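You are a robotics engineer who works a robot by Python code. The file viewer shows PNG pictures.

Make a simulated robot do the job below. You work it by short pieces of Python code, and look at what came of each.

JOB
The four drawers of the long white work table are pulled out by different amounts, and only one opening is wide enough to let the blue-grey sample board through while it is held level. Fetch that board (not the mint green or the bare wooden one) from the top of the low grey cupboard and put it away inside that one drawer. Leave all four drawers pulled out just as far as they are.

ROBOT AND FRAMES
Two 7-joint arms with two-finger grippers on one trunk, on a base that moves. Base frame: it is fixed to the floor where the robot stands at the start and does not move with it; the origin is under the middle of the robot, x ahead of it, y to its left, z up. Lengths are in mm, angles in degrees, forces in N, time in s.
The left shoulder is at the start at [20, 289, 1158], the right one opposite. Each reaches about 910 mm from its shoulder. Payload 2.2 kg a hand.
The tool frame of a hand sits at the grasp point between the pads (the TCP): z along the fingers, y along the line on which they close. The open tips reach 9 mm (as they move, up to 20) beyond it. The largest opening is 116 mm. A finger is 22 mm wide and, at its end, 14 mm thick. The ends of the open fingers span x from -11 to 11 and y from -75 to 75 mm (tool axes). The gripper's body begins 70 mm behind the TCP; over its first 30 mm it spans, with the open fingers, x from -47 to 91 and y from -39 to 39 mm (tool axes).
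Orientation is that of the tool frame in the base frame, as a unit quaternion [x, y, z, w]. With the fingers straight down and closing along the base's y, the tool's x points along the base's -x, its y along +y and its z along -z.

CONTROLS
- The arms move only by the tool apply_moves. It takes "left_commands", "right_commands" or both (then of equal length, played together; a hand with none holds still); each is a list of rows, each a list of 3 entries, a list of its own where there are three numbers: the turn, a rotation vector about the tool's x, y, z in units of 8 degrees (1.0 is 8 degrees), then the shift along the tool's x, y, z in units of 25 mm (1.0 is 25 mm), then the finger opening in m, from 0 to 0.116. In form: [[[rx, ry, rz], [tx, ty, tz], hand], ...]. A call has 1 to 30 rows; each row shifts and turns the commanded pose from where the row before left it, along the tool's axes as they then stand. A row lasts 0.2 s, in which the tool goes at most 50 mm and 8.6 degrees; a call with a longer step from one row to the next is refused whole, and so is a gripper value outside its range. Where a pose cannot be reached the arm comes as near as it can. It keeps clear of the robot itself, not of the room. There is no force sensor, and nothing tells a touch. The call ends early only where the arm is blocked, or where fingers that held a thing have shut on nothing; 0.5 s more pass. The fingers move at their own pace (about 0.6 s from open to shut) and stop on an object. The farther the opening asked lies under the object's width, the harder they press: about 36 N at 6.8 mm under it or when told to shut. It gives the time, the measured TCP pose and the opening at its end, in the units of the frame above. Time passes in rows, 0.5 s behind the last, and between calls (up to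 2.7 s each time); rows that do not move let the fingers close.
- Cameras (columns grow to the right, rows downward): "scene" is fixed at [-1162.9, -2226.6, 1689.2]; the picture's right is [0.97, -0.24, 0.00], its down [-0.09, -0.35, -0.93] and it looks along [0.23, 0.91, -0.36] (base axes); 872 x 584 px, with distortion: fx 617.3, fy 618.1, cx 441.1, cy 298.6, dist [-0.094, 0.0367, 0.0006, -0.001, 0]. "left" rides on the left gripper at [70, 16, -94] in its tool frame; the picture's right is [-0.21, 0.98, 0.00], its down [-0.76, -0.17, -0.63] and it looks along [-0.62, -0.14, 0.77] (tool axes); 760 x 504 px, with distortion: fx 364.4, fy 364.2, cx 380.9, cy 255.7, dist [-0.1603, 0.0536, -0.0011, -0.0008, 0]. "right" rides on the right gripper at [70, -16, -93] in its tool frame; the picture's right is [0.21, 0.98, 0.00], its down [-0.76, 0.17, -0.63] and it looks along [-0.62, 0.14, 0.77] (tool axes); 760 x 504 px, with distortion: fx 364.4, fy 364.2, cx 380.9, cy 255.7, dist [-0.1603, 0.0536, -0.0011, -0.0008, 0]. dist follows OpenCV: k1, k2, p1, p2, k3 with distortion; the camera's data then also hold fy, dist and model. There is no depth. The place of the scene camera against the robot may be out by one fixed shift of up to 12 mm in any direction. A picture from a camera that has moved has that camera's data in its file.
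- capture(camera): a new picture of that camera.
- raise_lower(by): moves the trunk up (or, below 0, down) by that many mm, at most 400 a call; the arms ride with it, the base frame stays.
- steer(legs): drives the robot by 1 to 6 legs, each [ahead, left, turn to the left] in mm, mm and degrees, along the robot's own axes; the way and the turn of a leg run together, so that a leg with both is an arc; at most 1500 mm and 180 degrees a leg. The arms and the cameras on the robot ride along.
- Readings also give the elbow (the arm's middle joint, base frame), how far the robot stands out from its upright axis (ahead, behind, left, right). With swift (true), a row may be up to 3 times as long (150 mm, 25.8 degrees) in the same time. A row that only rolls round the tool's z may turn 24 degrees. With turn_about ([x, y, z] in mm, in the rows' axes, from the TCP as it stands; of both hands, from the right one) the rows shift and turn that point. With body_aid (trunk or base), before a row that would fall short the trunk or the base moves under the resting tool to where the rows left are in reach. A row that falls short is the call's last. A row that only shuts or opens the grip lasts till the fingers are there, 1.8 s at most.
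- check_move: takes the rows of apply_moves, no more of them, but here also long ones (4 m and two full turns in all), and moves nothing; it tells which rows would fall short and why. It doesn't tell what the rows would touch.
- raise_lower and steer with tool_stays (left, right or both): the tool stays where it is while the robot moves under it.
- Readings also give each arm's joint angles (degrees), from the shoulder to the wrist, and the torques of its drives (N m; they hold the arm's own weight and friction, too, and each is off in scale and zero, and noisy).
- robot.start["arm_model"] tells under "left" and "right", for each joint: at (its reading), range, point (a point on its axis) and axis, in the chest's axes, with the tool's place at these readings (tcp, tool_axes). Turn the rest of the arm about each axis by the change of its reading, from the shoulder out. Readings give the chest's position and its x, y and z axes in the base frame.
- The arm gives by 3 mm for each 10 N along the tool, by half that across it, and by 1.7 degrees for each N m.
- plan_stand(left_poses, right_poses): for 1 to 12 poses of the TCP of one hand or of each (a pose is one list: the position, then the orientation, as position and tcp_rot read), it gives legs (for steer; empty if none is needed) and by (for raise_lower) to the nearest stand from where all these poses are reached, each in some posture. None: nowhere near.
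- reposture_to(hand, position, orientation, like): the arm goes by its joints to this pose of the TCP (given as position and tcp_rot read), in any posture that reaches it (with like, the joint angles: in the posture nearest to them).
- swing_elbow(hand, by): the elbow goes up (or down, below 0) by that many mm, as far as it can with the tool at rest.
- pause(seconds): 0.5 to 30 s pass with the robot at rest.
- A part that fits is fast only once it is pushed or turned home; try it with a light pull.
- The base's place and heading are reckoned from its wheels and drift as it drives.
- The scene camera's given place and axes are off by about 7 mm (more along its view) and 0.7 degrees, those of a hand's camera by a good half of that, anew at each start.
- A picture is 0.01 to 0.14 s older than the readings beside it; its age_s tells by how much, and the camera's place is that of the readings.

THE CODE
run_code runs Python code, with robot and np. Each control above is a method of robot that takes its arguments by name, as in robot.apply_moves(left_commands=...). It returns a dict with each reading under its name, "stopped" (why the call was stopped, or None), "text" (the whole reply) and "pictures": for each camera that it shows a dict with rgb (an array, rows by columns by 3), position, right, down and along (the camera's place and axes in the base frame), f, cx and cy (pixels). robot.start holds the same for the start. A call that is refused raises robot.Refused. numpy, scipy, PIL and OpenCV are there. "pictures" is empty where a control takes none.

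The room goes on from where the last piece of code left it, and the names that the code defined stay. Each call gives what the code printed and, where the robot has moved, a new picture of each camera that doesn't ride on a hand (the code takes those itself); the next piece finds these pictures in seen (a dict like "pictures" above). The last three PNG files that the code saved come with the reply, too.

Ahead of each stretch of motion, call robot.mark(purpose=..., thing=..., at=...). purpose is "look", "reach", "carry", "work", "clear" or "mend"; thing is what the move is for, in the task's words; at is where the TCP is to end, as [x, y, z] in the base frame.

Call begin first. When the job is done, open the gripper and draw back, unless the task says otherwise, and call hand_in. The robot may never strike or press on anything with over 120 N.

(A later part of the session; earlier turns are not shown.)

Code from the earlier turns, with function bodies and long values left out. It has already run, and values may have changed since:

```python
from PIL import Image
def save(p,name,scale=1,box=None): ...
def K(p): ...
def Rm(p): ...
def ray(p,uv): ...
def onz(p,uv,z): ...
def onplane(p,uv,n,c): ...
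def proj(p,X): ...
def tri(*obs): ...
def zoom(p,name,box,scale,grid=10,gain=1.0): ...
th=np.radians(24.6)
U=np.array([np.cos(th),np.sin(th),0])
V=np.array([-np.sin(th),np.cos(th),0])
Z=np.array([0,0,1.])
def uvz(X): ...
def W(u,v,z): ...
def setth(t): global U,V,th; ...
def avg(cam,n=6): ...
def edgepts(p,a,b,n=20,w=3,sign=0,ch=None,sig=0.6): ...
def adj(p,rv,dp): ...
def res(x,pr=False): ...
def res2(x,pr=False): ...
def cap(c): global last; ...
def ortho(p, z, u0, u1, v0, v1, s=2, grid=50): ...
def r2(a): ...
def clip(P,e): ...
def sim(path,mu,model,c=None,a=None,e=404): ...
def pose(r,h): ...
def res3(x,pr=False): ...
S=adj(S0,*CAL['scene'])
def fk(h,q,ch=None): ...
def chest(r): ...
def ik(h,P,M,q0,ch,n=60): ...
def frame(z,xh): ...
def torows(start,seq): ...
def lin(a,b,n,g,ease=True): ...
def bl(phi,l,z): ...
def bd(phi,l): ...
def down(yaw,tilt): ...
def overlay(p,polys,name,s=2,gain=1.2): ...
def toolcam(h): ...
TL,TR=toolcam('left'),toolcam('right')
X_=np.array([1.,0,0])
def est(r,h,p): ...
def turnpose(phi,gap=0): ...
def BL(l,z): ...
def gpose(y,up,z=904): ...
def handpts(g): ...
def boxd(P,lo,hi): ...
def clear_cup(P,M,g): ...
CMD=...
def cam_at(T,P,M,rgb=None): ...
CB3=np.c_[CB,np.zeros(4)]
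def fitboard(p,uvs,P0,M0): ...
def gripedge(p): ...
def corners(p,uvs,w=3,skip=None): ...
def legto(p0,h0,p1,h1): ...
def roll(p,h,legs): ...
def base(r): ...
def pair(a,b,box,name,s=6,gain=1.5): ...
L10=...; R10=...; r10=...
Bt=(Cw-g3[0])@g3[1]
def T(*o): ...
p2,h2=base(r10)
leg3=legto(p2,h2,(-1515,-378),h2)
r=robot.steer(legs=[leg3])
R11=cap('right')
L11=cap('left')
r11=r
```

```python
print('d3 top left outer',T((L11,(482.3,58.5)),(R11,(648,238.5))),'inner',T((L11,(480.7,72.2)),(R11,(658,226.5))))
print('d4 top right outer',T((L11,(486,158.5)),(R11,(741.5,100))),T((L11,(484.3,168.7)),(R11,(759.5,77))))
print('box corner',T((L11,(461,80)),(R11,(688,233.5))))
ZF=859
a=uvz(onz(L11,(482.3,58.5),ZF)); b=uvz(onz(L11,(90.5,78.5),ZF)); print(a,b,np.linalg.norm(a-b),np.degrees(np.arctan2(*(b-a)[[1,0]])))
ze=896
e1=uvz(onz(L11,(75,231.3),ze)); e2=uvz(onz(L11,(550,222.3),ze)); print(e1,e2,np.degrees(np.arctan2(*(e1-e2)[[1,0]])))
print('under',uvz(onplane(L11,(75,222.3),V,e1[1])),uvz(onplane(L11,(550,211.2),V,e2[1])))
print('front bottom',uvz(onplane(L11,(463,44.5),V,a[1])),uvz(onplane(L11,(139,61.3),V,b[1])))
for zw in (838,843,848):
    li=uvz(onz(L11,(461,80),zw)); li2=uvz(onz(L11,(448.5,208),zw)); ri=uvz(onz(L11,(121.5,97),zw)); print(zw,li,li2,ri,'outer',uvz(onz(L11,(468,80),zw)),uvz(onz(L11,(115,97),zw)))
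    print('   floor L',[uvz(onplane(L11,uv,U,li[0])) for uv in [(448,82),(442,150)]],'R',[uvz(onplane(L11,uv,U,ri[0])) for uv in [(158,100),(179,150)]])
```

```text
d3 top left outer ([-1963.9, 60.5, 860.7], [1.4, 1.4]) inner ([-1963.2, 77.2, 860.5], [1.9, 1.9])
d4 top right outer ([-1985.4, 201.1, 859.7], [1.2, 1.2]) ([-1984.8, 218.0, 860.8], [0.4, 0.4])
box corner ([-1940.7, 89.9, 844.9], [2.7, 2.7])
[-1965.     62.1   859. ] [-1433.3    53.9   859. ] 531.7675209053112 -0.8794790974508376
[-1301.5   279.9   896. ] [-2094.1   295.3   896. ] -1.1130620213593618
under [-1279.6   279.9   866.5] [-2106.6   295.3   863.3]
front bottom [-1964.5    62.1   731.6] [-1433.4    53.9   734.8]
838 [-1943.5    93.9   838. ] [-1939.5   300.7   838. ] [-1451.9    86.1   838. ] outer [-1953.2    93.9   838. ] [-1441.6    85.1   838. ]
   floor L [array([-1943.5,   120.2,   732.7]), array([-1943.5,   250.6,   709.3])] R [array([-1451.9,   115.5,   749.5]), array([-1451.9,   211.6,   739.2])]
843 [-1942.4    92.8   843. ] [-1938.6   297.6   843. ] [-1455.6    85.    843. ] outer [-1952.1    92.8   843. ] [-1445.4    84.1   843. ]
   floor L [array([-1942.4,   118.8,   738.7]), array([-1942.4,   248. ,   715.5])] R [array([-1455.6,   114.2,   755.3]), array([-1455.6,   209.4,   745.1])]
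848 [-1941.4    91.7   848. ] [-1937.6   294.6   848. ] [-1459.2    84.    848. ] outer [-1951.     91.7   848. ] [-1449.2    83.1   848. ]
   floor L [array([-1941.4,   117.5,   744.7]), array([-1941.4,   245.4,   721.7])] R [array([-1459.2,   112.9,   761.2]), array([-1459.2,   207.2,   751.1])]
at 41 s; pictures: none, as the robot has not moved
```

```python
TH0=np.degrees(th); setth(TH0-0.97)
a=uvz(onz(L11,(482.3,58.5),860)); b=uvz(onz(L11,(90.5,78.5),860))
li=uvz(onz(L11,(461,80),844)); li2=uvz(onz(L11,(448.5,208),844)); ri=uvz(onz(L11,(121.5,97),844))
e1=uvz(onz(L11,(75,231.3),897)); e2=uvz(onz(L11,(550,222.3),897)); print(a,b,li,li2,ri,e1,e2)
uL=(li[0]+li2[0])/2; uR=ri[0]; vF=(li[1]+ri[1])/2; vE=(e1[1]+e2[1])/2; vO=(a[1]+b[1])/2; ZFL=748.
print(uL,uR,vF,vE,vE-vF)
cur=est(r11,'right',R11)
uvs=corners(L11,[(196,160),(238,286),(433.3,296.3),(448.4,162)],1.5); Pb,Mb,e=fitboard(L11,uvs,cur[0]+cur[1]@Bt.mean(0),np.stack([V,-U,Z],1)); Cw=Pb+CB3@Mb.T
print(uvs,e,np.array([uvz(c_) for c_ in Cw]),((Cw-cur[0])@cur[1]).round(1).tolist())
print('frame',[uvz(onz(L11,uv,920)) for uv in [(107,258),(230,258)]])
def Mh(beta,yaw=0.5):
    d=-U*np.cos(np.radians(yaw))-V*np.sin(np.radians(yaw)); return frame(d*np.cos(np.radians(beta))-Z*np.sin(np.radians(beta)),np.cross(d,Z))
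nb=np.array([0,np.cos(np.radians(14)),-np.sin(np.radians(14))]); Bfull=np.vstack([Bt,Bt+11.5*nb])
OB=dict(table=([-2600,vE,864],[-200,1100,898]),front=([a[0],vO,733],[b[0],vO+18,861]),boxf=([uL,vO,738],[uR,vF,845]),left=([uL-12,vO,738],[uL,600,845]),right=([uR,vO,738],[uR+12,600,845]),d2=([b[0]+22,vO+115,733],[-860,600,861]))
def touv(Q): Q=np.atleast_2d(Q); return np.stack([Q@U,Q@V,Q[:,2]],1)
def clr(P,M,g_,q,ch,board=True):
    pts=fk('right',q,ch)[2]; w=P-207*M[:,2]; fa=touv(np.linspace(w,pts[3],30)); H_=touv(P+handpts(g_)@M.T); Bq=touv(P+np.vstack([np.linspace(Bfull[i],Bfull[j],12) for i,j in ((0,3),(1,2),(4,7),(5,6))])@M.T)
    f=lambda Q,rad:min((round(boxd(Q,*o)-rad),k) for k,o in OB.items())
    return dict(fore=f(fa,50),hand=f(H_,0),board=f(Bq,0) if board else None,bz=round(Bq[:,2].min()),hz=round(H_[:,2].min()))
vT=(vF+vE)/2-22.5
def wp(beta,gapL,zw):
    M=Mh(beta); far=touv((Bfull+[0,0,207])@M.T)[:,0].min(); w=W(uL+gapL-far,vT+207*np.sin(np.radians(.5)),zw); return w+207*M[:,2],M
ch11=chest(r11); q=r11['right_joint angles']
for k in [(-14,28,900),(-14,28,865),(-5,28,862),(3,28,862),(9.7,28,862)]:
    P,M=wp(*k); q,e=ik('right',P,M,q,ch11); print(k,uvz(P),uvz(P-207*M[:,2]),uvz(fk('right',q,ch11)[2][3]),q.round(),clr(P,M,12,q,ch11))
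print(uvz(cur[0]),touv(cur[1].T).round(3).tolist())
```

```text
[-1965.5    28.6   860. ] [-1434.8    29.5   860. ] [-1943.5    59.6   844. ] [-1943.1   264.2   844. ] [-1457.5    60.2   844. ] [-1307.2   257.2   897. ] [-2098.2   259.2   897. ]
-1943.3165911115434 -1457.5225762966693 59.90623030097715 258.16517376694503 198.2589434659679
[[196.3 160.4]
 [238.4 286. ]
 [433.6 296.4]
 [449.2 161.6]] [-0.  -0.5 -0.   0.3  0.5 -0.4 -0.4  0.5] [[-1685.     58.8  1096.3]
 [-1683.9   198.8  1096.1]
 [-1883.2   200.5  1111.6]
 [-1884.4    60.5  1111.8]] [[-44.5, -8.3, -3.4], [95.5, -8.7, -5.2], [98.2, 41.4, 188.4], [-41.8, 41.8, 190.2]]
frame [array([-1362.8,   298.4,   920. ]), array([-1586.9,   302.4,   920. ])]
(-14, 28, 900) [-1725.5   136.6   950.1] [-1524.7   138.3   900. ] [-1307.8   160.7  1158.1] [ 78.  45.  48.  96.  85. -63.  80.] {'fore': (37, 'right'), 'hand': (32, 'table'), 'board': (56, 'table'), 'bz': 946, 'hz': 852}
(-14, 28, 865) [-1725.5   136.6   915.1] [-1524.7   138.3   865. ] [-1322.7   155.   1135.2] [ 73.  42.  48.  90.  84. -67.  82.] {'fore': (16, 'right'), 'hand': (29, 'table'), 'board': (32, 'table'), 'bz': 911, 'hz': 817}
(-5, 28, 862) [-1726.7   136.5   880. ] [-1520.5   138.3   862. ] [-1326.    155.6  1137.7] [ 74.  42.  46.  90.  86. -59.  81.] {'fore': (11, 'right'), 'hand': (29, 'table'), 'board': (29, 'boxf'), 'bz': 846, 'hz': 812}
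(3, 28, 862) [-1731.6   136.5   851.2] [-1524.9   138.3   862. ] [-1334.1   156.1  1140.3] [ 75.  40.  44.  89.  89. -52.  80.] {'fore': (15, 'right'), 'hand': (29, 'table'), 'board': (28, 'left'), 'bz': 792, 'hz': 812}
(9.7, 28, 862) [-1738.5   136.6   827.1] [-1534.5   138.3   862. ] [-1345.3   155.7  1141.5] [ 76.  39.  43.  88.  92. -46.  79.] {'fore': (24, 'right'), 'hand': (29, 'table'), 'board': (28, 'boxf'), 'bz': 747, 'hz': 792}
[-1691.2   103.3  1089.5] [[-0.005, 1.0, 0.0], [-0.325, -0.001, -0.946], [-0.946, -0.005, 0.325]]
at 41 s; pictures: none, as the robot has not moved
```

```python
cur2=(0.3*cur[0]+0.7*(Cw.mean(0)-cur[1]@Bt.mean(0)),cur[1])
A1=wp(-14,27,878)
sr=lin(cur2,A1,9,0); rows=torows(cur2,sr)
c=robot.check_move(right_commands=rows); print(c['text'])
if 'every row' in c['text']:
    robot.mark(purpose='carry',thing='blue-grey sample board, into the widest open drawer',at=W(-1725,vT,785).round().tolist())
    r=robot.apply_moves(right_commands=rows); print(r['text']); CMD['right']=A1; print(uvz(A1[0]),uvz(r['right_position']),uvz(r['right_elbow']))
    R12=cap('right');L12=cap('left'); r12=r
    overlay(R12,[],'a.png',gain=1.4); Image.open('a.png').rotate(-90,expand=True).save('a.png')
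    overlay(L12,[list(A1[0]+Bt[[0,1,2,3,0]]@A1[1].T)],'b.png')
```

```text
every row is in reach
time: 43.0
left_position: [-1661.3, -770.4, 1271.2]
left_tcp_rot: [0.893, -0.45, -0.001, 0.0]
left_grip_width: 114.3
left_joint angles: [130.8, -6.3, 63.0, 58.2, -40.1, -89.4, 24.2]
left_joint torques: [21.21, 6.26, 5.52, -7.27, 0.03, -0.1, -0.08]
left_elbow: [-1563.7, -1102.7, 1462.2]
right_position: [-1614.7, -619.4, 928.5]
right_tcp_rot: [-0.327, -0.521, 0.669, 0.416]
right_grip_width: 11.6
right_joint angles: [75.2, 44.0, 48.1, 93.3, 84.0, -65.1, 80.1]
right_joint torques: [20.28, 2.78, 8.33, 1.78, -0.29, -1.65, -0.2]
right_elbow: [-1253.0, -424.3, 1146.4]
right joints allow a turn about the tool's z of: [90.0, -250.0]
trunk travel left (down, up): [-381.0, 109.0]
robot x, y, heading: [-1202.8, -1017.1, 156.5]
stands out: [575.0, 308.0, 349.0, 612.0]
chest position: [-1205.5, -1012.6, 1235.8]
chest axes: [[-0.9174, 0.398, -0.0048], [-0.3981, -0.9174, 0.0028], [-0.0033, 0.0045, 1.0]]
[-1726.5   136.6   928.1] [-1724.2   133.9   928.5] [-1313.8   154.8  1146.4]
at 43 s; pictures: scene, a.png, b.png
```

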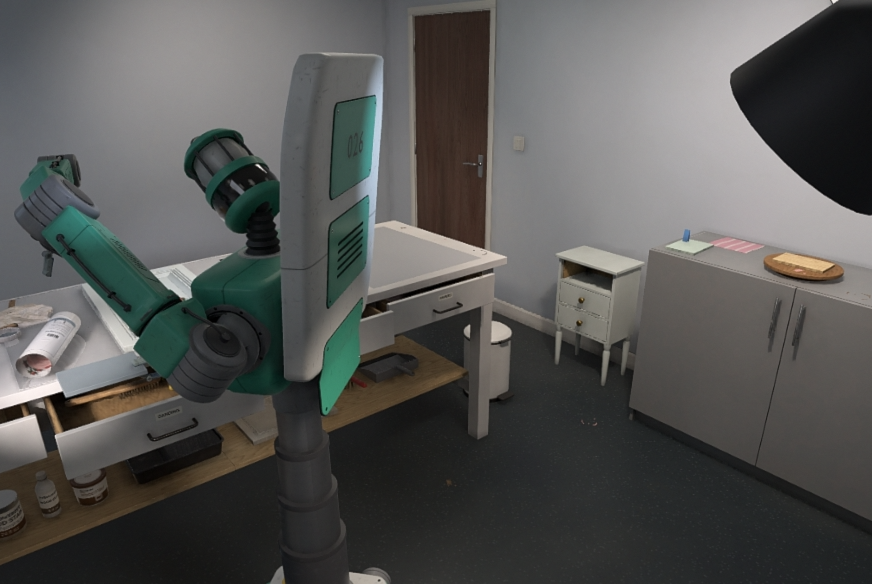

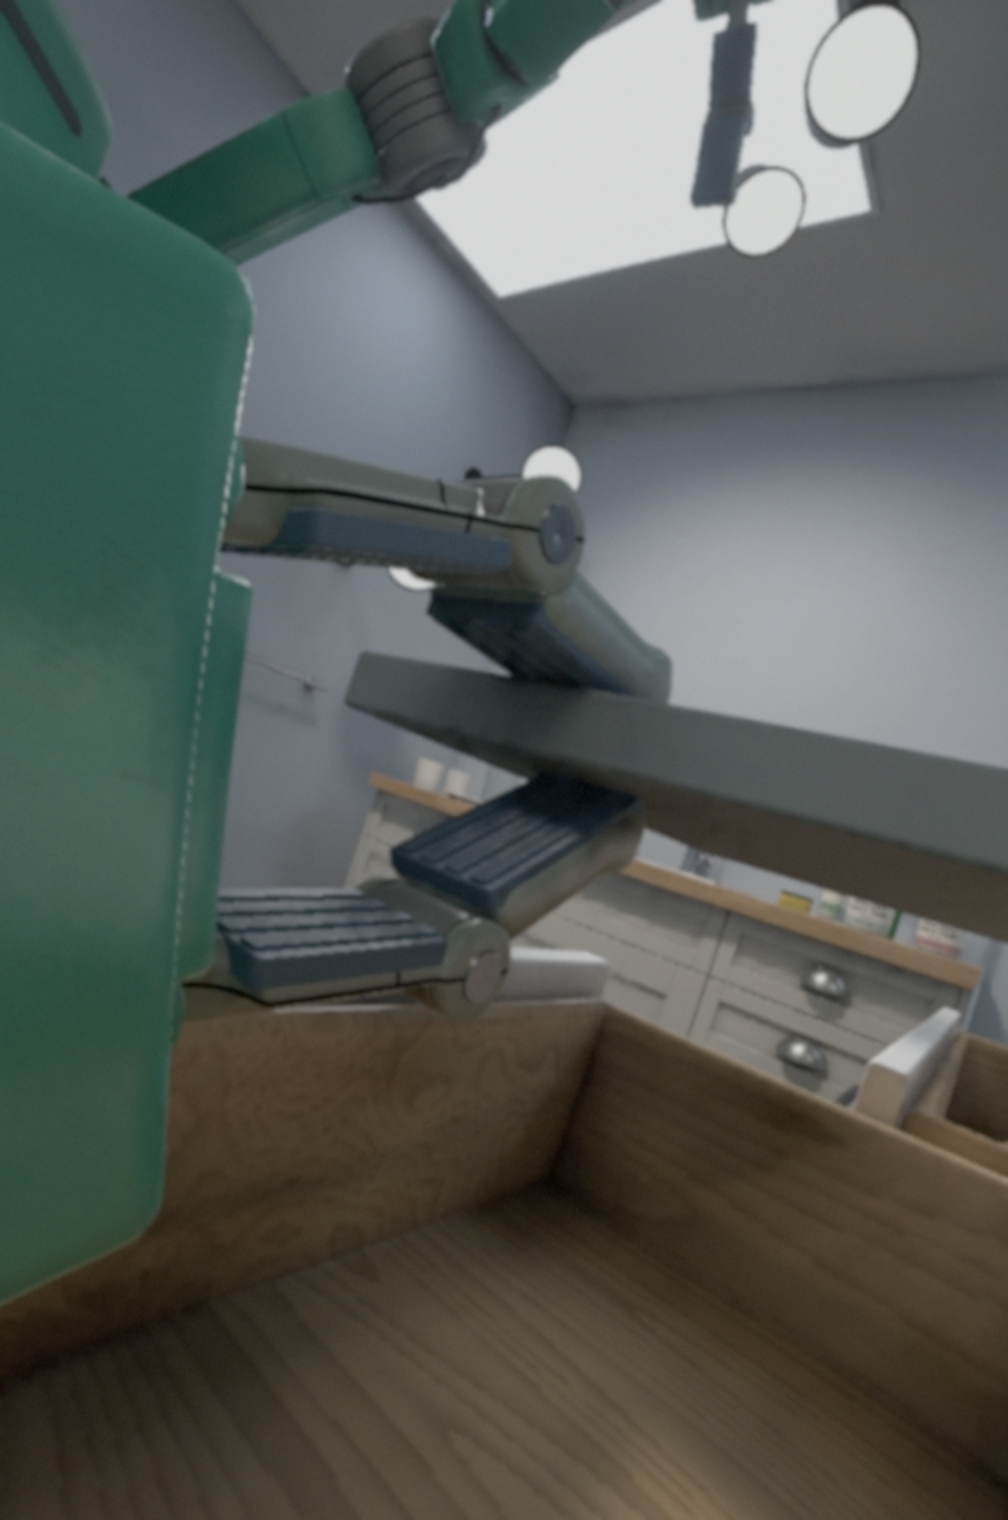

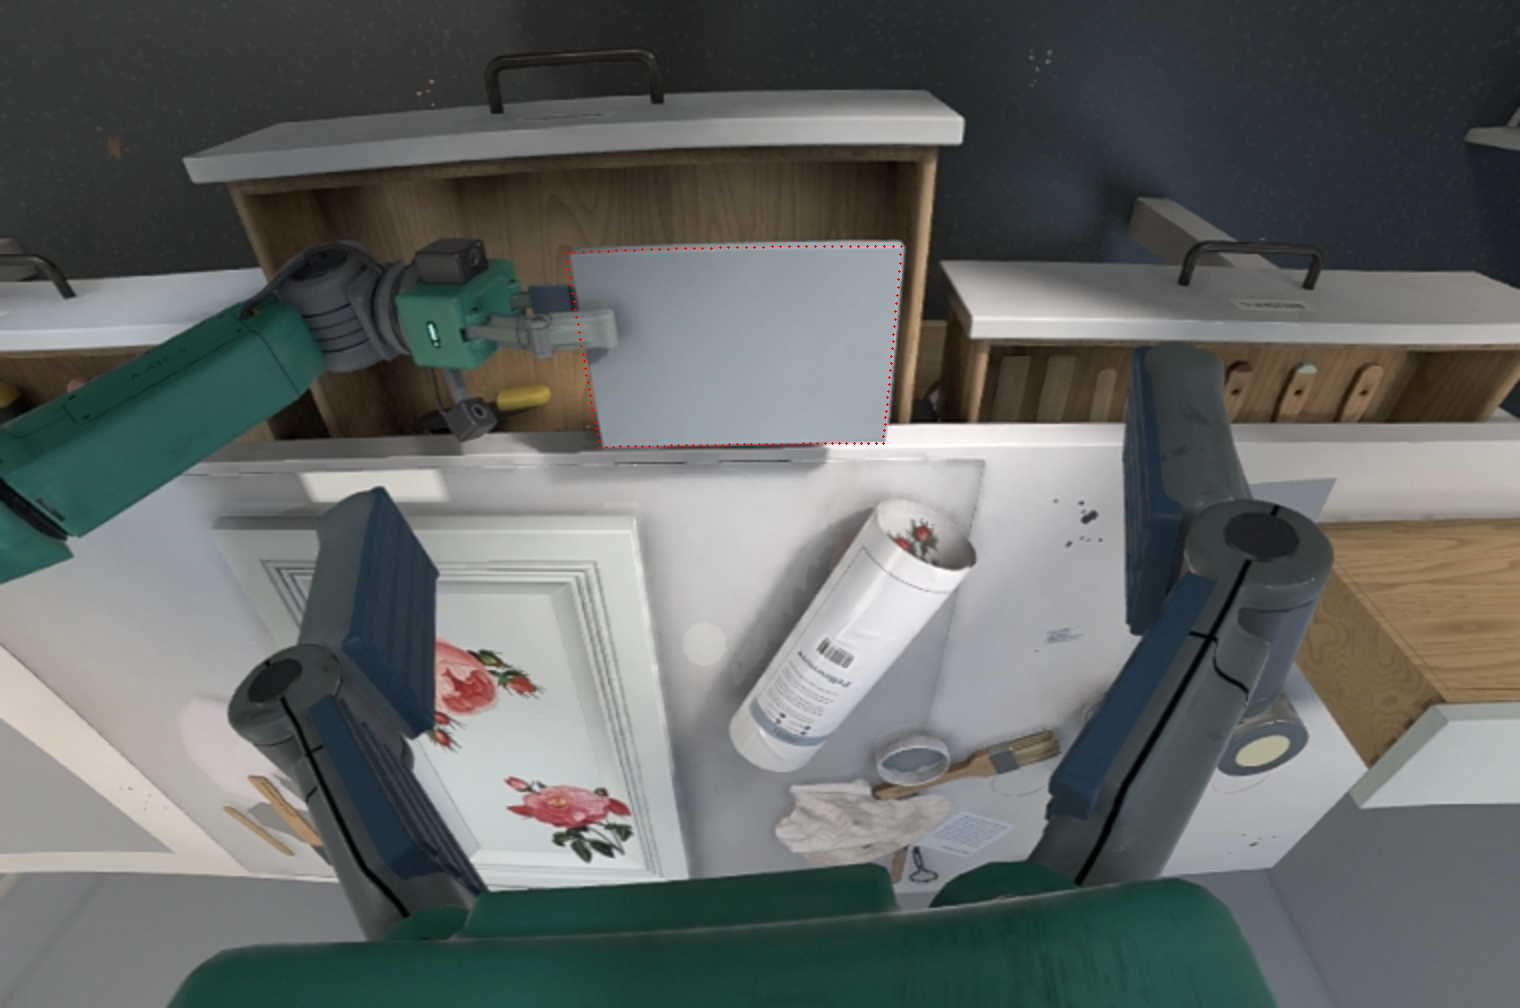

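```python
Rc=cam_at(TR,*A1,R12['rgb'])
print('yellow tool',[uvz(onz(L12,uv,z)) for uv,z in (((265,193),755),((248,196),755))])
tc=uvz(onz(Rc,(502.5,201.5),844)); print('top corner',tc,'panel',uvz(onz(Rc,(481,199),860)),uvz(tri((L11,(480.7,72.2)),(Rc,(481,199)))[0]))
for uv in [(592.5,226.5),(635,354),(688,498)]: print(uvz(onplane(Rc,uv,V,vF)))
for uv in [(592.5,226.5),(660,120),(735,10)]: print(uvz(onplane(Rc,uv,U,uL)))
ls=[[W(uR,vF,z),W(uL,vF,z),W(uL,350,z)] for z in (844,748)]+[[W(uL,vF,844),W(uL,vF,748)],[W(-1435,vO+17,860),W(-1965,vO+17,860)]]
overlay(Rc,ls,'a.png',3,2.0); Image.open('a.png').crop((1350,0,2280,1512)).rotate(-90,expand=True).save('a.png')
```

```text
yellow tool [array([-1608.9,   276.8,   755. ]), array([-1573.8,   281.9,   755. ])]
top corner [-1944.9    59.    844. ] panel [-1966.6    44.    860. ] [-1965.1    45.3   860.4]
[-1956.     59.9   749.2]
[-1795.5    59.9   756.2]
[-1711.4    59.9   756.8]
[-1943.3    65.6   755.7]
[-1943.3   170.6   756.4]
[-1943.3   243.1   757.7]
at 43 s; pictures: a.png
```

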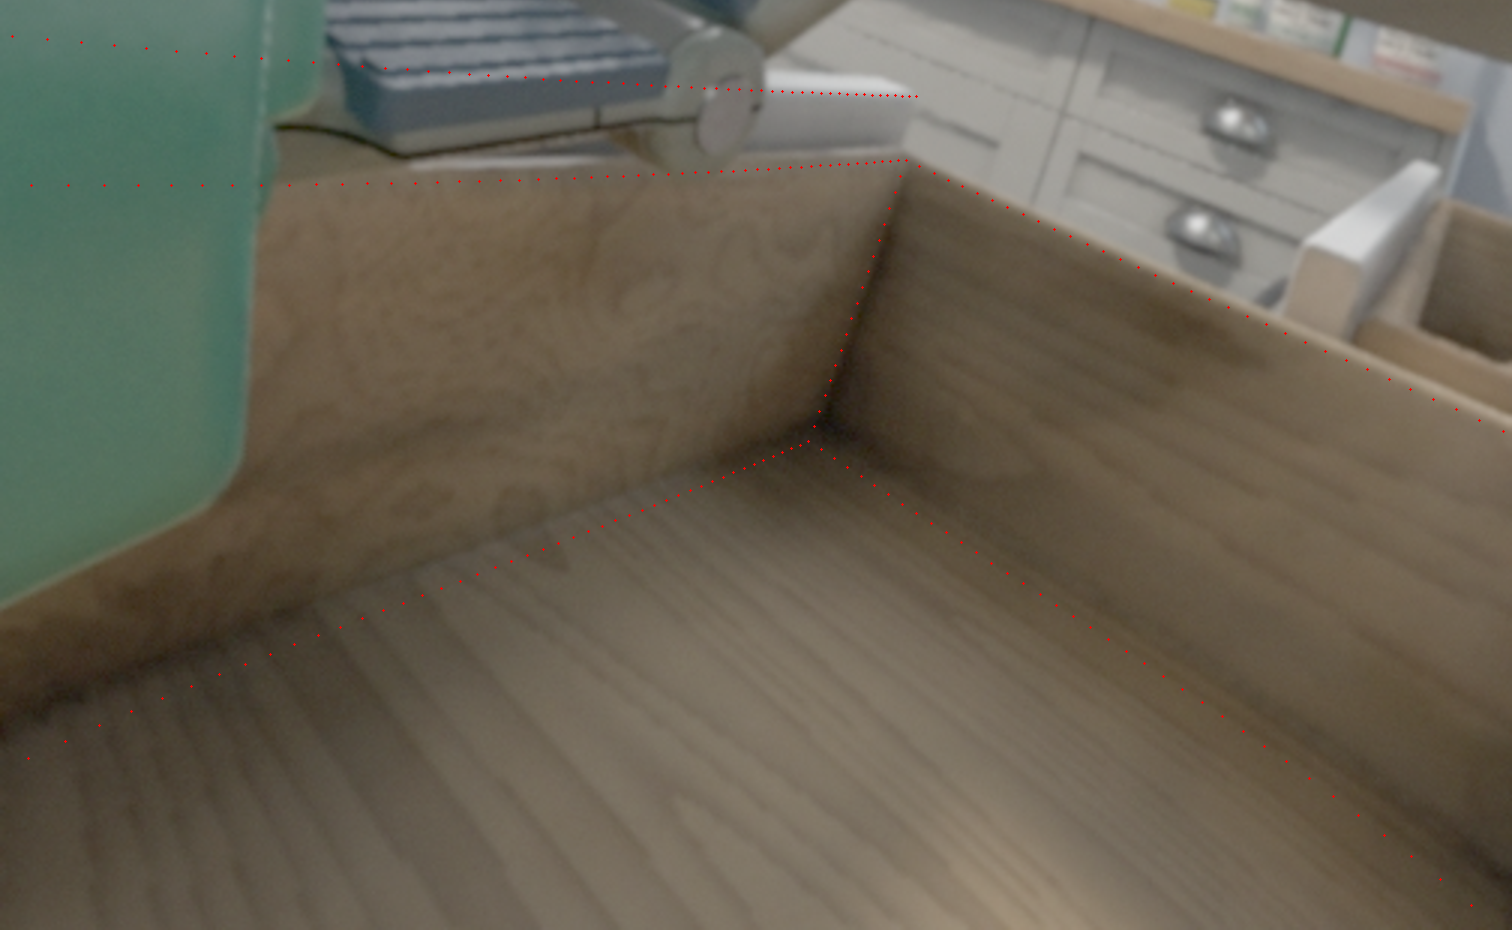

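```python
from scipy.optimize import brentq
ZFL=755.5
low=lambda k:touv(wp(*k)[0]+Bfull@wp(*k)[1].T)[:,2].min()
bt=brentq(lambda b_:low((b_,27,870))-ZFL,0,20); print('touch pitch',bt)
sr=[]
for s,zw in zip((0.01,.07,.18,.32,.48,.63,.77,.88,.95,1.0),(874,871,870,870,870,870,870,870,870,870)):
    sr.append((*wp(-14+(bt+14)*s,27,zw),0))
P,M=sr[-1][:2]; Bq=touv(P+Bfull@M.T); Ee=Bq[[6,7]].mean(0)[[0,2]]; pin=uvz(P+15*M[:,2]); a_t=bt+14
loc=r2(-np.radians(a_t))@(pin[[0,2]]-Ee); print(Ee,pin,loc)
def lay(al,beta):
    p_=Ee+r2(np.radians(al))@loc; M=Mh(beta); return W(p_[0],pin[1],p_[1])-15*M[:,2],M
for s in (.1,.26,.45,.64,.81,.93,1):
    sr.append((*lay(a_t+(10-a_t)*s,bt+(23-bt)*s),0))
q=r12['right_joint angles']
for i,(P,M,_) in enumerate(sr):
    q,e=ik('right',P,M,q,ch11); print(uvz(P),uvz(P-207*M[:,2]),clr(P,M,12,q,ch11,i<10))
rows=torows(CMD['right'],sr)
c=robot.check_move(right_commands=rows); print(c['text'])
if 'every row' in c['text']:
    robot.mark(purpose='carry',thing='blue-grey sample board, into the widest open drawer',at=sr[-1][0].round().tolist())
    r=robot.apply_moves(right_commands=rows); print(r['text']); CMD['right']=sr[-1][:2]; print(uvz(sr[-1][0]),uvz(r['right_position']),uvz(r['right_elbow']))
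    R13=cap('right');L13=cap('left'); r13=r
    Rc=cam_at(TR,*CMD['right'],R13['rgb']); ls=[[W(uR,vF,z),W(uL,vF,z),W(uL,350,z)] for z in (844,ZFL)]
    overlay(Rc,ls,'a.png',gain=1.4); Image.open('a.png').rotate(-90,expand=True).save('a.png')
    overlay(L13,[],'b.png')
```

```text
touch pitch 9.638535100128207
[-1911.5   755.9] [-1754.2   136.4   832.8] [174.9   7.4]
[-1726.5   136.6   923.2] [-1525.5   138.3   874. ] {'fore': (22, 'right'), 'hand': (29, 'table'), 'board': (35, 'table'), 'bz': 919, 'hz': 826}
[-1726.4   136.6   915.3] [-1524.2   138.3   871. ] {'fore': (19, 'right'), 'hand': (29, 'table'), 'board': (30, 'table'), 'bz': 906, 'hz': 822}
[-1726.5   136.6   905. ] [-1522.5   138.3   870. ] {'fore': (17, 'right'), 'hand': (29, 'table'), 'board': (29, 'table'), 'bz': 887, 'hz': 821}
[-1727.2   136.5   893.2] [-1521.5   138.3   870. ] {'fore': (17, 'right'), 'hand': (29, 'table'), 'board': (29, 'table'), 'bz': 864, 'hz': 820}
[-1728.8   136.5   879.6] [-1522.    138.3   870. ] {'fore': (17, 'right'), 'hand': (29, 'table'), 'board': (27, 'left'), 'bz': 838, 'hz': 820}
[-1731.    136.5   866.8] [-1524.    138.3   870. ] {'fore': (19, 'right'), 'hand': (29, 'table'), 'board': (27, 'left'), 'bz': 814, 'hz': 820}
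[-1733.7   136.5   854.8] [-1527.3   138.3   870. ] {'fore': (21, 'right'), 'hand': (29, 'table'), 'board': (27, 'left'), 'bz': 792, 'hz': 817}
[-1736.2   136.5   845.5] [-1530.7   138.3   870. ] {'fore': (24, 'right'), 'hand': (29, 'table'), 'board': (27, 'left'), 'bz': 774, 'hz': 809}
[-1738.1   136.6   839.6] [-1533.3   138.3   870. ] {'fore': (26, 'right'), 'hand': (29, 'table'), 'board': (27, 'left'), 'bz': 763, 'hz': 804}
[-1739.5   136.6   835.3] [-1535.4   138.3   870. ] {'fore': (28, 'right'), 'hand': (29, 'table'), 'board': (27, 'left'), 'bz': 755, 'hz': 800}
[-1737.7   136.6   831.9] [-1534.5   138.3   871.3] {'fore': (28, 'right'), 'hand': (29, 'table'), 'board': None, 'bz': 748, 'hz': 798}
[-1735.2   136.6   826.4] [-1533.6   138.3   873.3] {'fore': (29, 'right'), 'hand': (29, 'table'), 'board': None, 'bz': 736, 'hz': 793}
[-1732.5   136.6   819.6] [-1533.2   138.3   875.5] {'fore': (30, 'right'), 'hand': (29, 'table'), 'board': None, 'bz': 722, 'hz': 788}
[-1730.1   136.6   812.8] [-1533.5   138.3   877.4] {'fore': (31, 'right'), 'hand': (29, 'table'), 'board': None, 'bz': 708, 'hz': 783}
[-1728.4   136.6   806.5] [-1534.4   138.2   878.9] {'fore': (33, 'right'), 'hand': (29, 'table'), 'board': None, 'bz': 696, 'hz': 778}
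[-1727.3   136.6   802.1] [-1535.5   138.2   879.8] {'fore': (34, 'right'), 'hand': (29, 'table'), 'board': None, 'bz': 687, 'hz': 775}
[-1726.7   136.6   799.4] [-1536.2   138.2   880.3] {'fore': (35, 'right'), 'hand': (29, 'table'), 'board': None, 'bz': 682, 'hz': 773}
every row is in reach
time: 47.5
left_position: [-1660.8, -770.5, 1271.4]
left_tcp_rot: [0.893, -0.45, -0.001, 0.0]
left_grip_width: 114.3
left_joint angles: [130.7, -6.4, 63.0, 58.1, -40.1, -89.5, 24.1]
left_joint torques: [21.75, 5.84, 5.62, -7.52, -0.04, -0.05, -0.14]
left_elbow: [-1563.7, -1102.7, 1462.2]
right_position: [-1614.2, -619.9, 801.2]
right_tcp_rot: [0.441, 0.707, -0.469, -0.292]
right_grip_width: 11.6
right_joint angles: [79.8, 39.8, 41.2, 92.8, 100.5, -33.1, 72.3]
right_joint torques: [18.42, 0.91, 5.75, 0.05, -0.23, -0.76, -0.07]
right_elbow: [-1281.9, -434.6, 1162.8]
right joints allow a turn about the tool's z of: [100.0, -280.0]
trunk travel left (down, up): [-381.0, 109.0]
robot x, y, heading: [-1202.8, -1017.1, 156.5]
stands out: [574.0, 308.0, 349.0, 593.0]
chest position: [-1205.1, -1013.0, 1235.8]
chest axes: [[-0.9174, 0.398, -0.0043], [-0.398, -0.9174, 0.0026], [-0.0029, 0.0041, 1.0]]
[-1726.7   136.6   799.4] [-1724.    133.2   801.2] [-1344.3   157.9  1162.8]
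at 48 s; pictures: scene, a.png, b.png
```

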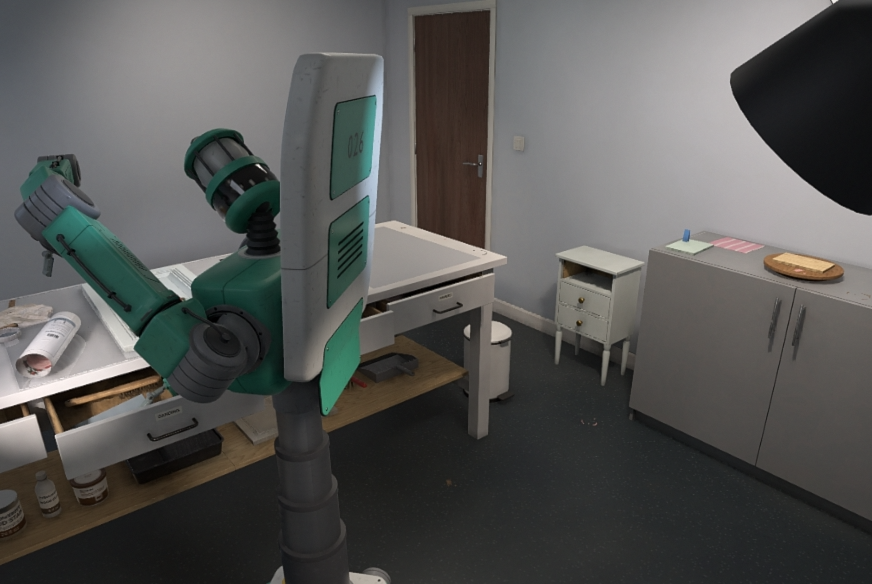

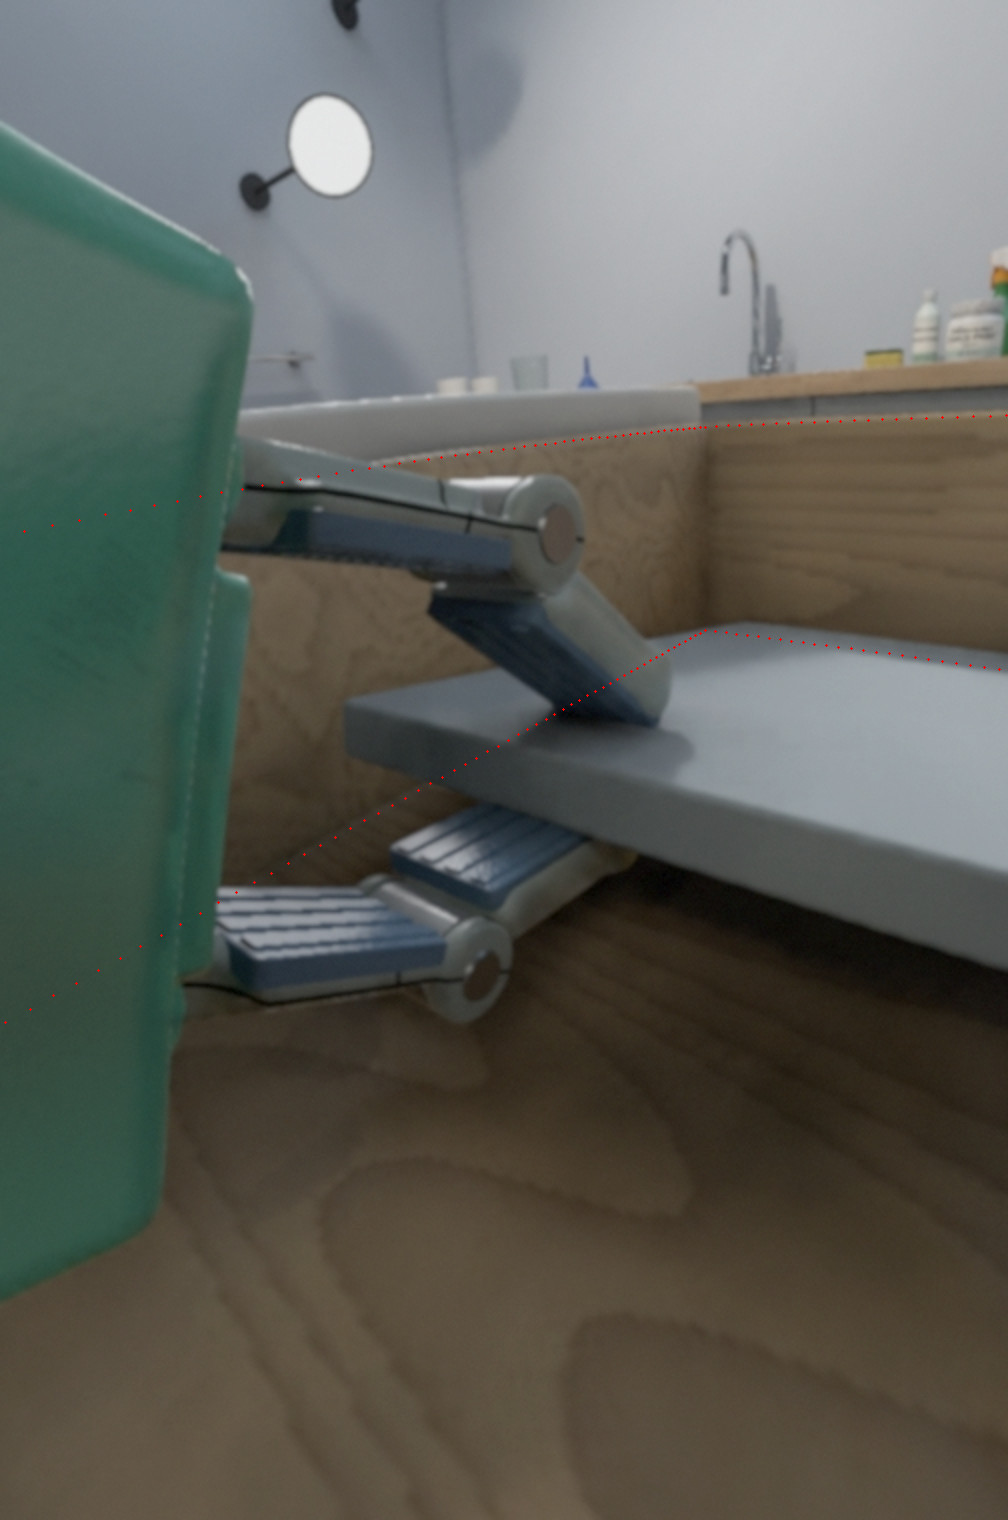

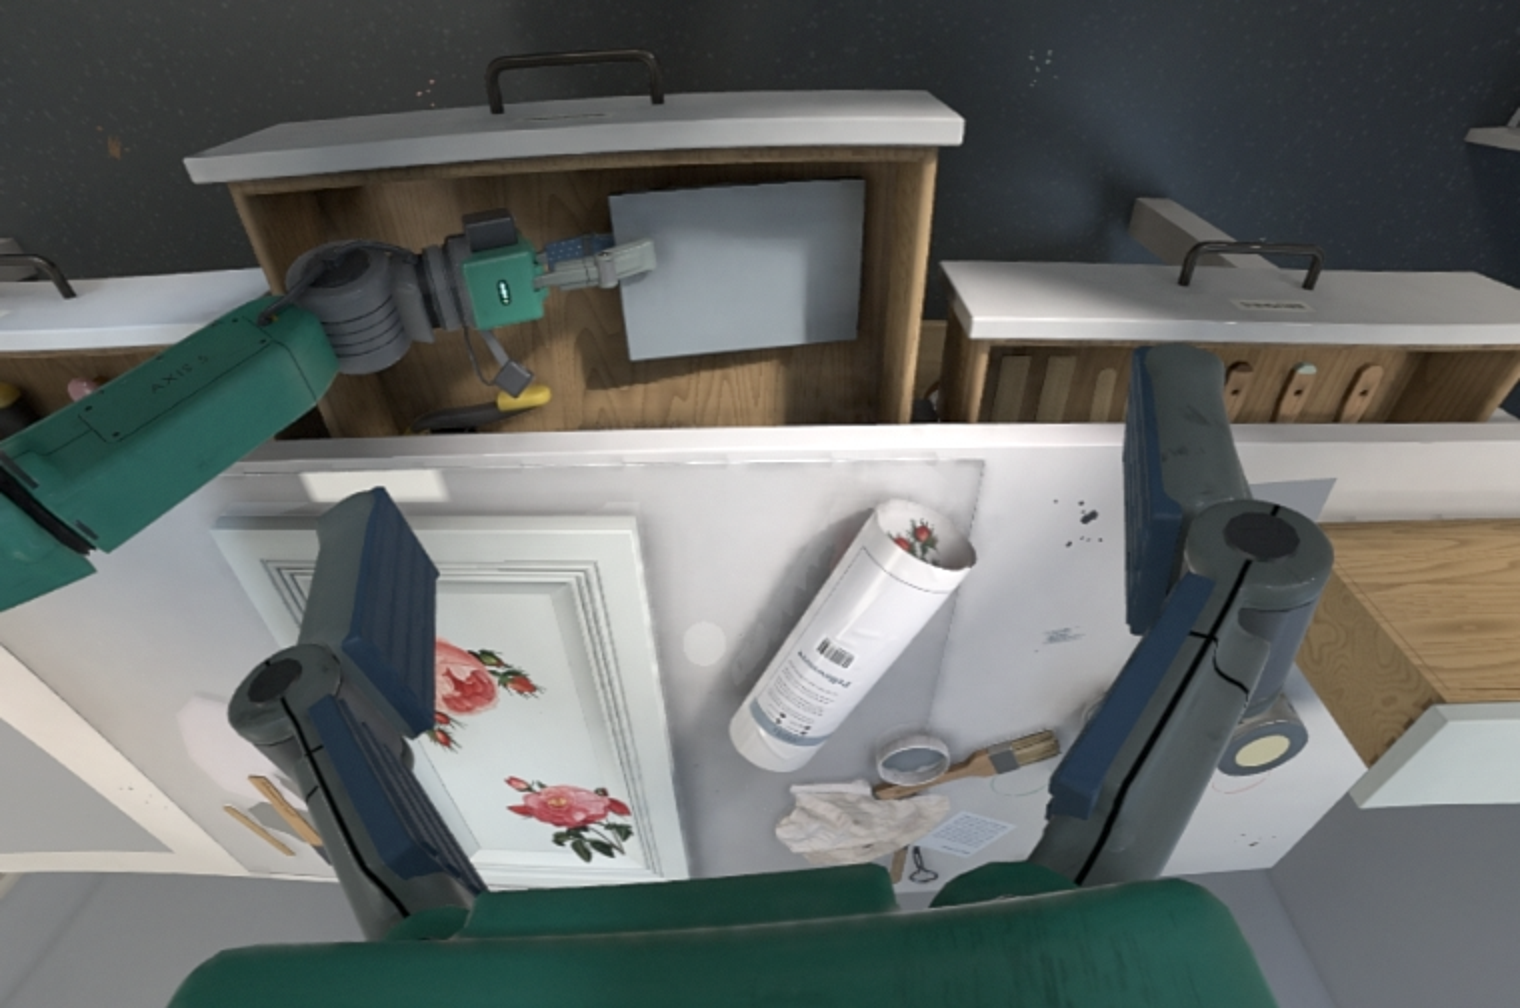

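```python
P13,M13=CMD['right']
nt=onplane(TR,(351.5,331),X_,-47.5); nbm=onplane(TR,(376.5,331),X_,-47.5)
o,d=ray(TR,(311,132.5)); ft=o+d*brentq(lambda s:np.linalg.norm(o+d*s-nt)-200,200,500)
print('tool',nt,nbm,ft); print('world',uvz(P13+M13@nt),uvz(P13+M13@nbm),uvz(P13+M13@ft))
print('stereo',uvz(tri((Rc,(311,132.5)),(L11,(432.3,90.5)))[0]),uvz(tri((Rc,(351.5,331)),(L11,(304.5,98.5)))[0]))
uvs=corners(L13,[(304.5,98.5),(315,180),(427.5,169),(432.3,90.5)],2); Pb,Mb,e=fitboard(L11,uvs,W(-1810,160,785),np.stack([V,-U,Z],1)); print(touv(Pb+CB3@Mb.T),e)
# lower finger as a rigid body turning about its root (tool y,z), from the shut / 38 / 114 mm measurements
root=np.array([24.,-74.]); shut=dict(tip=(0,16.),padend=(14.2,-22.1),outer=(13.,20.5),knuckle=(25.5,-24.))
def fin(g_):
    a_=np.radians(np.interp(g_,[0,11.6,38.4,114.3],[0,3.8,12.6,41.5])); return {k:root+r2(-a_)@(np.array(v_)-root) for k,v_ in shut.items()}
for g_ in (11.6,38.4,55,114.3): print(g_,fin(g_))
print(onplane(TR,(400.5,183),X_,10.8))
```

```text
tool [-47.5   0.2  -4.9] [-47.5  10.5  -3.1] [-47.  -46.3 189.6]
world [-1721.7    89.1   801.1] [-1719.4    89.1   791. ] [-1919.     87.9   768. ]
stereo [-1914.3    91.1   769.8] [-1719.4    91.8   802.3]
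[[-1717.9    90.7   799.7]
 [-1717.7   230.7   798.6]
 [-1914.9   230.7   765.1]
 [-1915.     90.7   766.2]] [-0.1 -0.1  0.1  0.1 -0.  -0.   0.   0.1]
11.6 {'tip': array([ 6. , 17.4]), 'padend': array([ 17.7, -21.6]), 'outer': array([19.3, 21. ]), 'knuckle': array([ 28.8, -24.2])}
38.4 {'tip': array([20.2, 19.1]), 'padend': array([ 25.8, -21.2]), 'outer': array([33.9, 20.6]), 'knuckle': array([ 36.4, -25.5])}
55 {'tip': array([30.5, 18.9]), 'padend': array([ 31.6, -21.7]), 'outer': array([44.2, 19. ]), 'knuckle': array([ 41.6, -27.2])}
114.3 {'tip': array([65.7,  9.3]), 'padend': array([ 51.1, -28.6]), 'outer': array([78.4,  4.1]), 'knuckle': array([ 58.3, -37.5])}
[10.8  6.9 15.4]
at 48 s; pictures: none, as the robot has not moved
```

```python
ZFL=757.
def relpose(beta,g_,utip,gap=1.5):
    M=Mh(beta); f=fin(g_-1.6); tp=uvz(M@np.r_[0,f['tip']]); lowz=min((M@np.r_[0,f['outer']])[2],(M@np.r_[0,f['knuckle']])[2]-10.5)
    return W(utip-tp[0],uvz(P13)[1],ZFL+gap-lowz),M
u0=uvz(P13+M13@np.r_[0,fin(10)['tip']])[0]; print('tip u',u0,uvz(P13+M13@np.r_[0,fin(38.4)['tip']]))
sr=[(P13,M13,20),(P13,M13,29),(P13,M13,38)]
gs=np.linspace(38,116,10)[1:]
for i,g_ in enumerate(gs):
    s=(i+1)/len(gs); sr.append((*relpose(23+8*s,g_,-1736+8*s),g_))
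for ut in (-1727,-1725,-1722,-1718,-1713,-1707,-1702):
    sr.append((*relpose(31,116,ut),116))
q=r13['right_joint angles']
for P,M,g_ in sr:
    q,e=ik('right',P,M,q,ch11); print(round(g_),uvz(P),q.round(),clr(P,M,g_,q,ch11,False))
rows=torows(CMD['right'],sr)
c=robot.check_move(right_commands=rows); print(c['text'])
```

```text
tip u -1740.5572402844243 [-1736.4   136.5   773.4]
20 [-1726.7   136.6   799.4] [ 79.  39.  41.  91. 100. -33.  74.] {'fore': (35, 'right'), 'hand': (29, 'table'), 'board': None, 'bz': 682, 'hz': 770}
29 [-1726.7   136.6   799.4] [ 79.  39.  41.  91. 100. -33.  74.] {'fore': (35, 'right'), 'hand': (29, 'table'), 'board': None, 'bz': 682, 'hz': 765}
38 [-1726.7   136.6   799.4] [ 79.  39.  41.  91. 100. -33.  74.] {'fore': (35, 'right'), 'hand': (29, 'table'), 'board': None, 'bz': 682, 'hz': 761}
47 [-1727.5   136.6   801.4] [ 80.  39.  41.  92. 101. -32.  73.] {'fore': (38, 'boxf'), 'hand': (29, 'table'), 'board': None, 'bz': 682, 'hz': 759}
55 [-1729.4   136.6   806. ] [ 81.  39.  41.  93. 102. -31.  72.] {'fore': (42, 'boxf'), 'hand': (29, 'table'), 'board': None, 'bz': 684, 'hz': 760}
64 [-1731.8   136.6   810.2] [ 82.  39.  41.  94. 104. -29.  71.] {'fore': (46, 'boxf'), 'hand': (29, 'table'), 'board': None, 'bz': 686, 'hz': 760}
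73 [-1734.6   136.6   814.1] [ 83.  39.  41.  94. 106. -28.  70.] {'fore': (50, 'boxf'), 'hand': (29, 'table'), 'board': None, 'bz': 687, 'hz': 760}
81 [-1737.8   136.6   817.7] [ 84.  39.  41.  95. 107. -27.  69.] {'fore': (54, 'boxf'), 'hand': (29, 'table'), 'board': None, 'bz': 689, 'hz': 760}
90 [-1741.4   136.6   820.8] [ 85.  38.  41.  95. 109. -26.  68.] {'fore': (58, 'boxf'), 'hand': (29, 'table'), 'board': None, 'bz': 690, 'hz': 759}
99 [-1745.2   136.6   823.6] [ 86.  38.  40.  95. 111. -25.  67.] {'fore': (61, 'front'), 'hand': (29, 'table'), 'board': None, 'bz': 690, 'hz': 759}
107 [-1749.4   136.6   825.9] [ 87.  37.  40.  95. 113. -24.  66.] {'fore': (64, 'front'), 'hand': (29, 'table'), 'board': None, 'bz': 691, 'hz': 757}
116 [-1753.8   136.6   827.8] [ 88.  36.  40.  95. 115. -23.  65.] {'fore': (67, 'front'), 'hand': (29, 'table'), 'board': None, 'bz': 691, 'hz': 756}
116 [-1752.8   136.6   827.8] [ 88.  36.  40.  95. 115. -23.  65.] {'fore': (67, 'front'), 'hand': (29, 'table'), 'board': None, 'bz': 691, 'hz': 756}
116 [-1750.8   136.6   827.8] [ 88.  37.  40.  96. 115. -23.  65.] {'fore': (67, 'front'), 'hand': (29, 'table'), 'board': None, 'bz': 691, 'hz': 756}
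116 [-1747.8   136.6   827.8] [ 88.  37.  40.  96. 115. -23.  65.] {'fore': (67, 'front'), 'hand': (29, 'table'), 'board': None, 'bz': 691, 'hz': 756}
116 [-1743.8   136.6   827.8] [ 88.  38.  39.  96. 115. -23.  65.] {'fore': (67, 'front'), 'hand': (29, 'table'), 'board': None, 'bz': 691, 'hz': 756}
116 [-1738.8   136.6   827.8] [ 88.  38.  39.  97. 114. -23.  65.] {'fore': (67, 'front'), 'hand': (29, 'table'), 'board': None, 'bz': 691, 'hz': 756}
116 [-1732.8   136.6   827.8] [ 88.  39.  39.  98. 114. -24.  65.] {'fore': (67, 'front'), 'hand': (29, 'table'), 'board': None, 'bz': 691, 'hz': 756}
116 [-1727.8   136.6   827.8] [ 88.  40.  39.  98. 113. -24.  65.] {'fore': (67, 'front'), 'hand': (29, 'table'), 'board': None, 'bz': 691, 'hz': 756}
every row is in reach
at 48 s; pictures: scene
```

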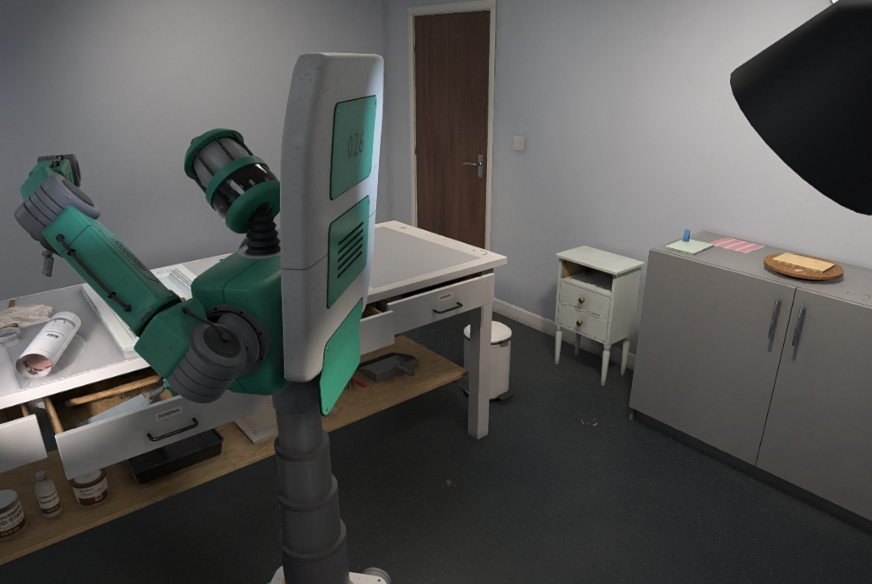

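```python
robot.mark(purpose='clear',thing='blue-grey sample board',at=sr[-1][0].round().tolist())
r=robot.apply_moves(right_commands=rows); print(r['text']); CMD['right']=sr[-1][:2]; print(uvz(sr[-1][0]),uvz(r['right_position']),uvz(r['right_elbow']))
R14=cap('right');L14=cap('left'); r14=r
Rc=cam_at(TR,*CMD['right'],R14['rgb'])
overlay(Rc,ls,'a.png',gain=1.4); Image.open('a.png').rotate(-90,expand=True).save('a.png')
overlay(L14,[],'b.png')
```

```text
time: 53.3
left_position: [-1660.9, -770.5, 1271.4]
left_tcp_rot: [0.893, -0.45, -0.001, 0.0]
left_grip_width: 114.3
left_joint angles: [130.7, -6.4, 63.0, 58.1, -40.1, -89.4, 24.2]
left_joint torques: [21.43, 6.48, 5.31, -7.32, -0.06, 0.0, -0.04]
left_elbow: [-1563.7, -1102.7, 1462.2]
right_position: [-1615.2, -620.5, 828.1]
right_tcp_rot: [0.462, 0.738, -0.418, -0.258]
right_grip_width: 114.7
right_joint angles: [88.8, 40.1, 38.0, 99.6, 114.5, -24.1, 63.0]
right_joint torques: [20.22, -0.43, 6.73, 0.13, -0.14, -0.89, -0.15]
right_elbow: [-1284.2, -428.7, 1206.5]
right joints allow a turn about the tool's z of: [170.0, -280.0]
trunk travel left (down, up): [-381.0, 109.0]
robot x, y, heading: [-1202.8, -1017.1, 156.5]
stands out: [576.0, 308.0, 349.0, 596.0]
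chest position: [-1205.3, -1013.0, 1235.9]
chest axes: [[-0.9174, 0.398, -0.0045], [-0.398, -0.9174, 0.0026], [-0.0031, 0.0041, 1.0]]
[-1727.8   136.6   827.8] [-1725.2   133.1   828.1] [-1343.9   164.2  1206.5]
at 53 s; pictures: scene, a.png, b.png
```

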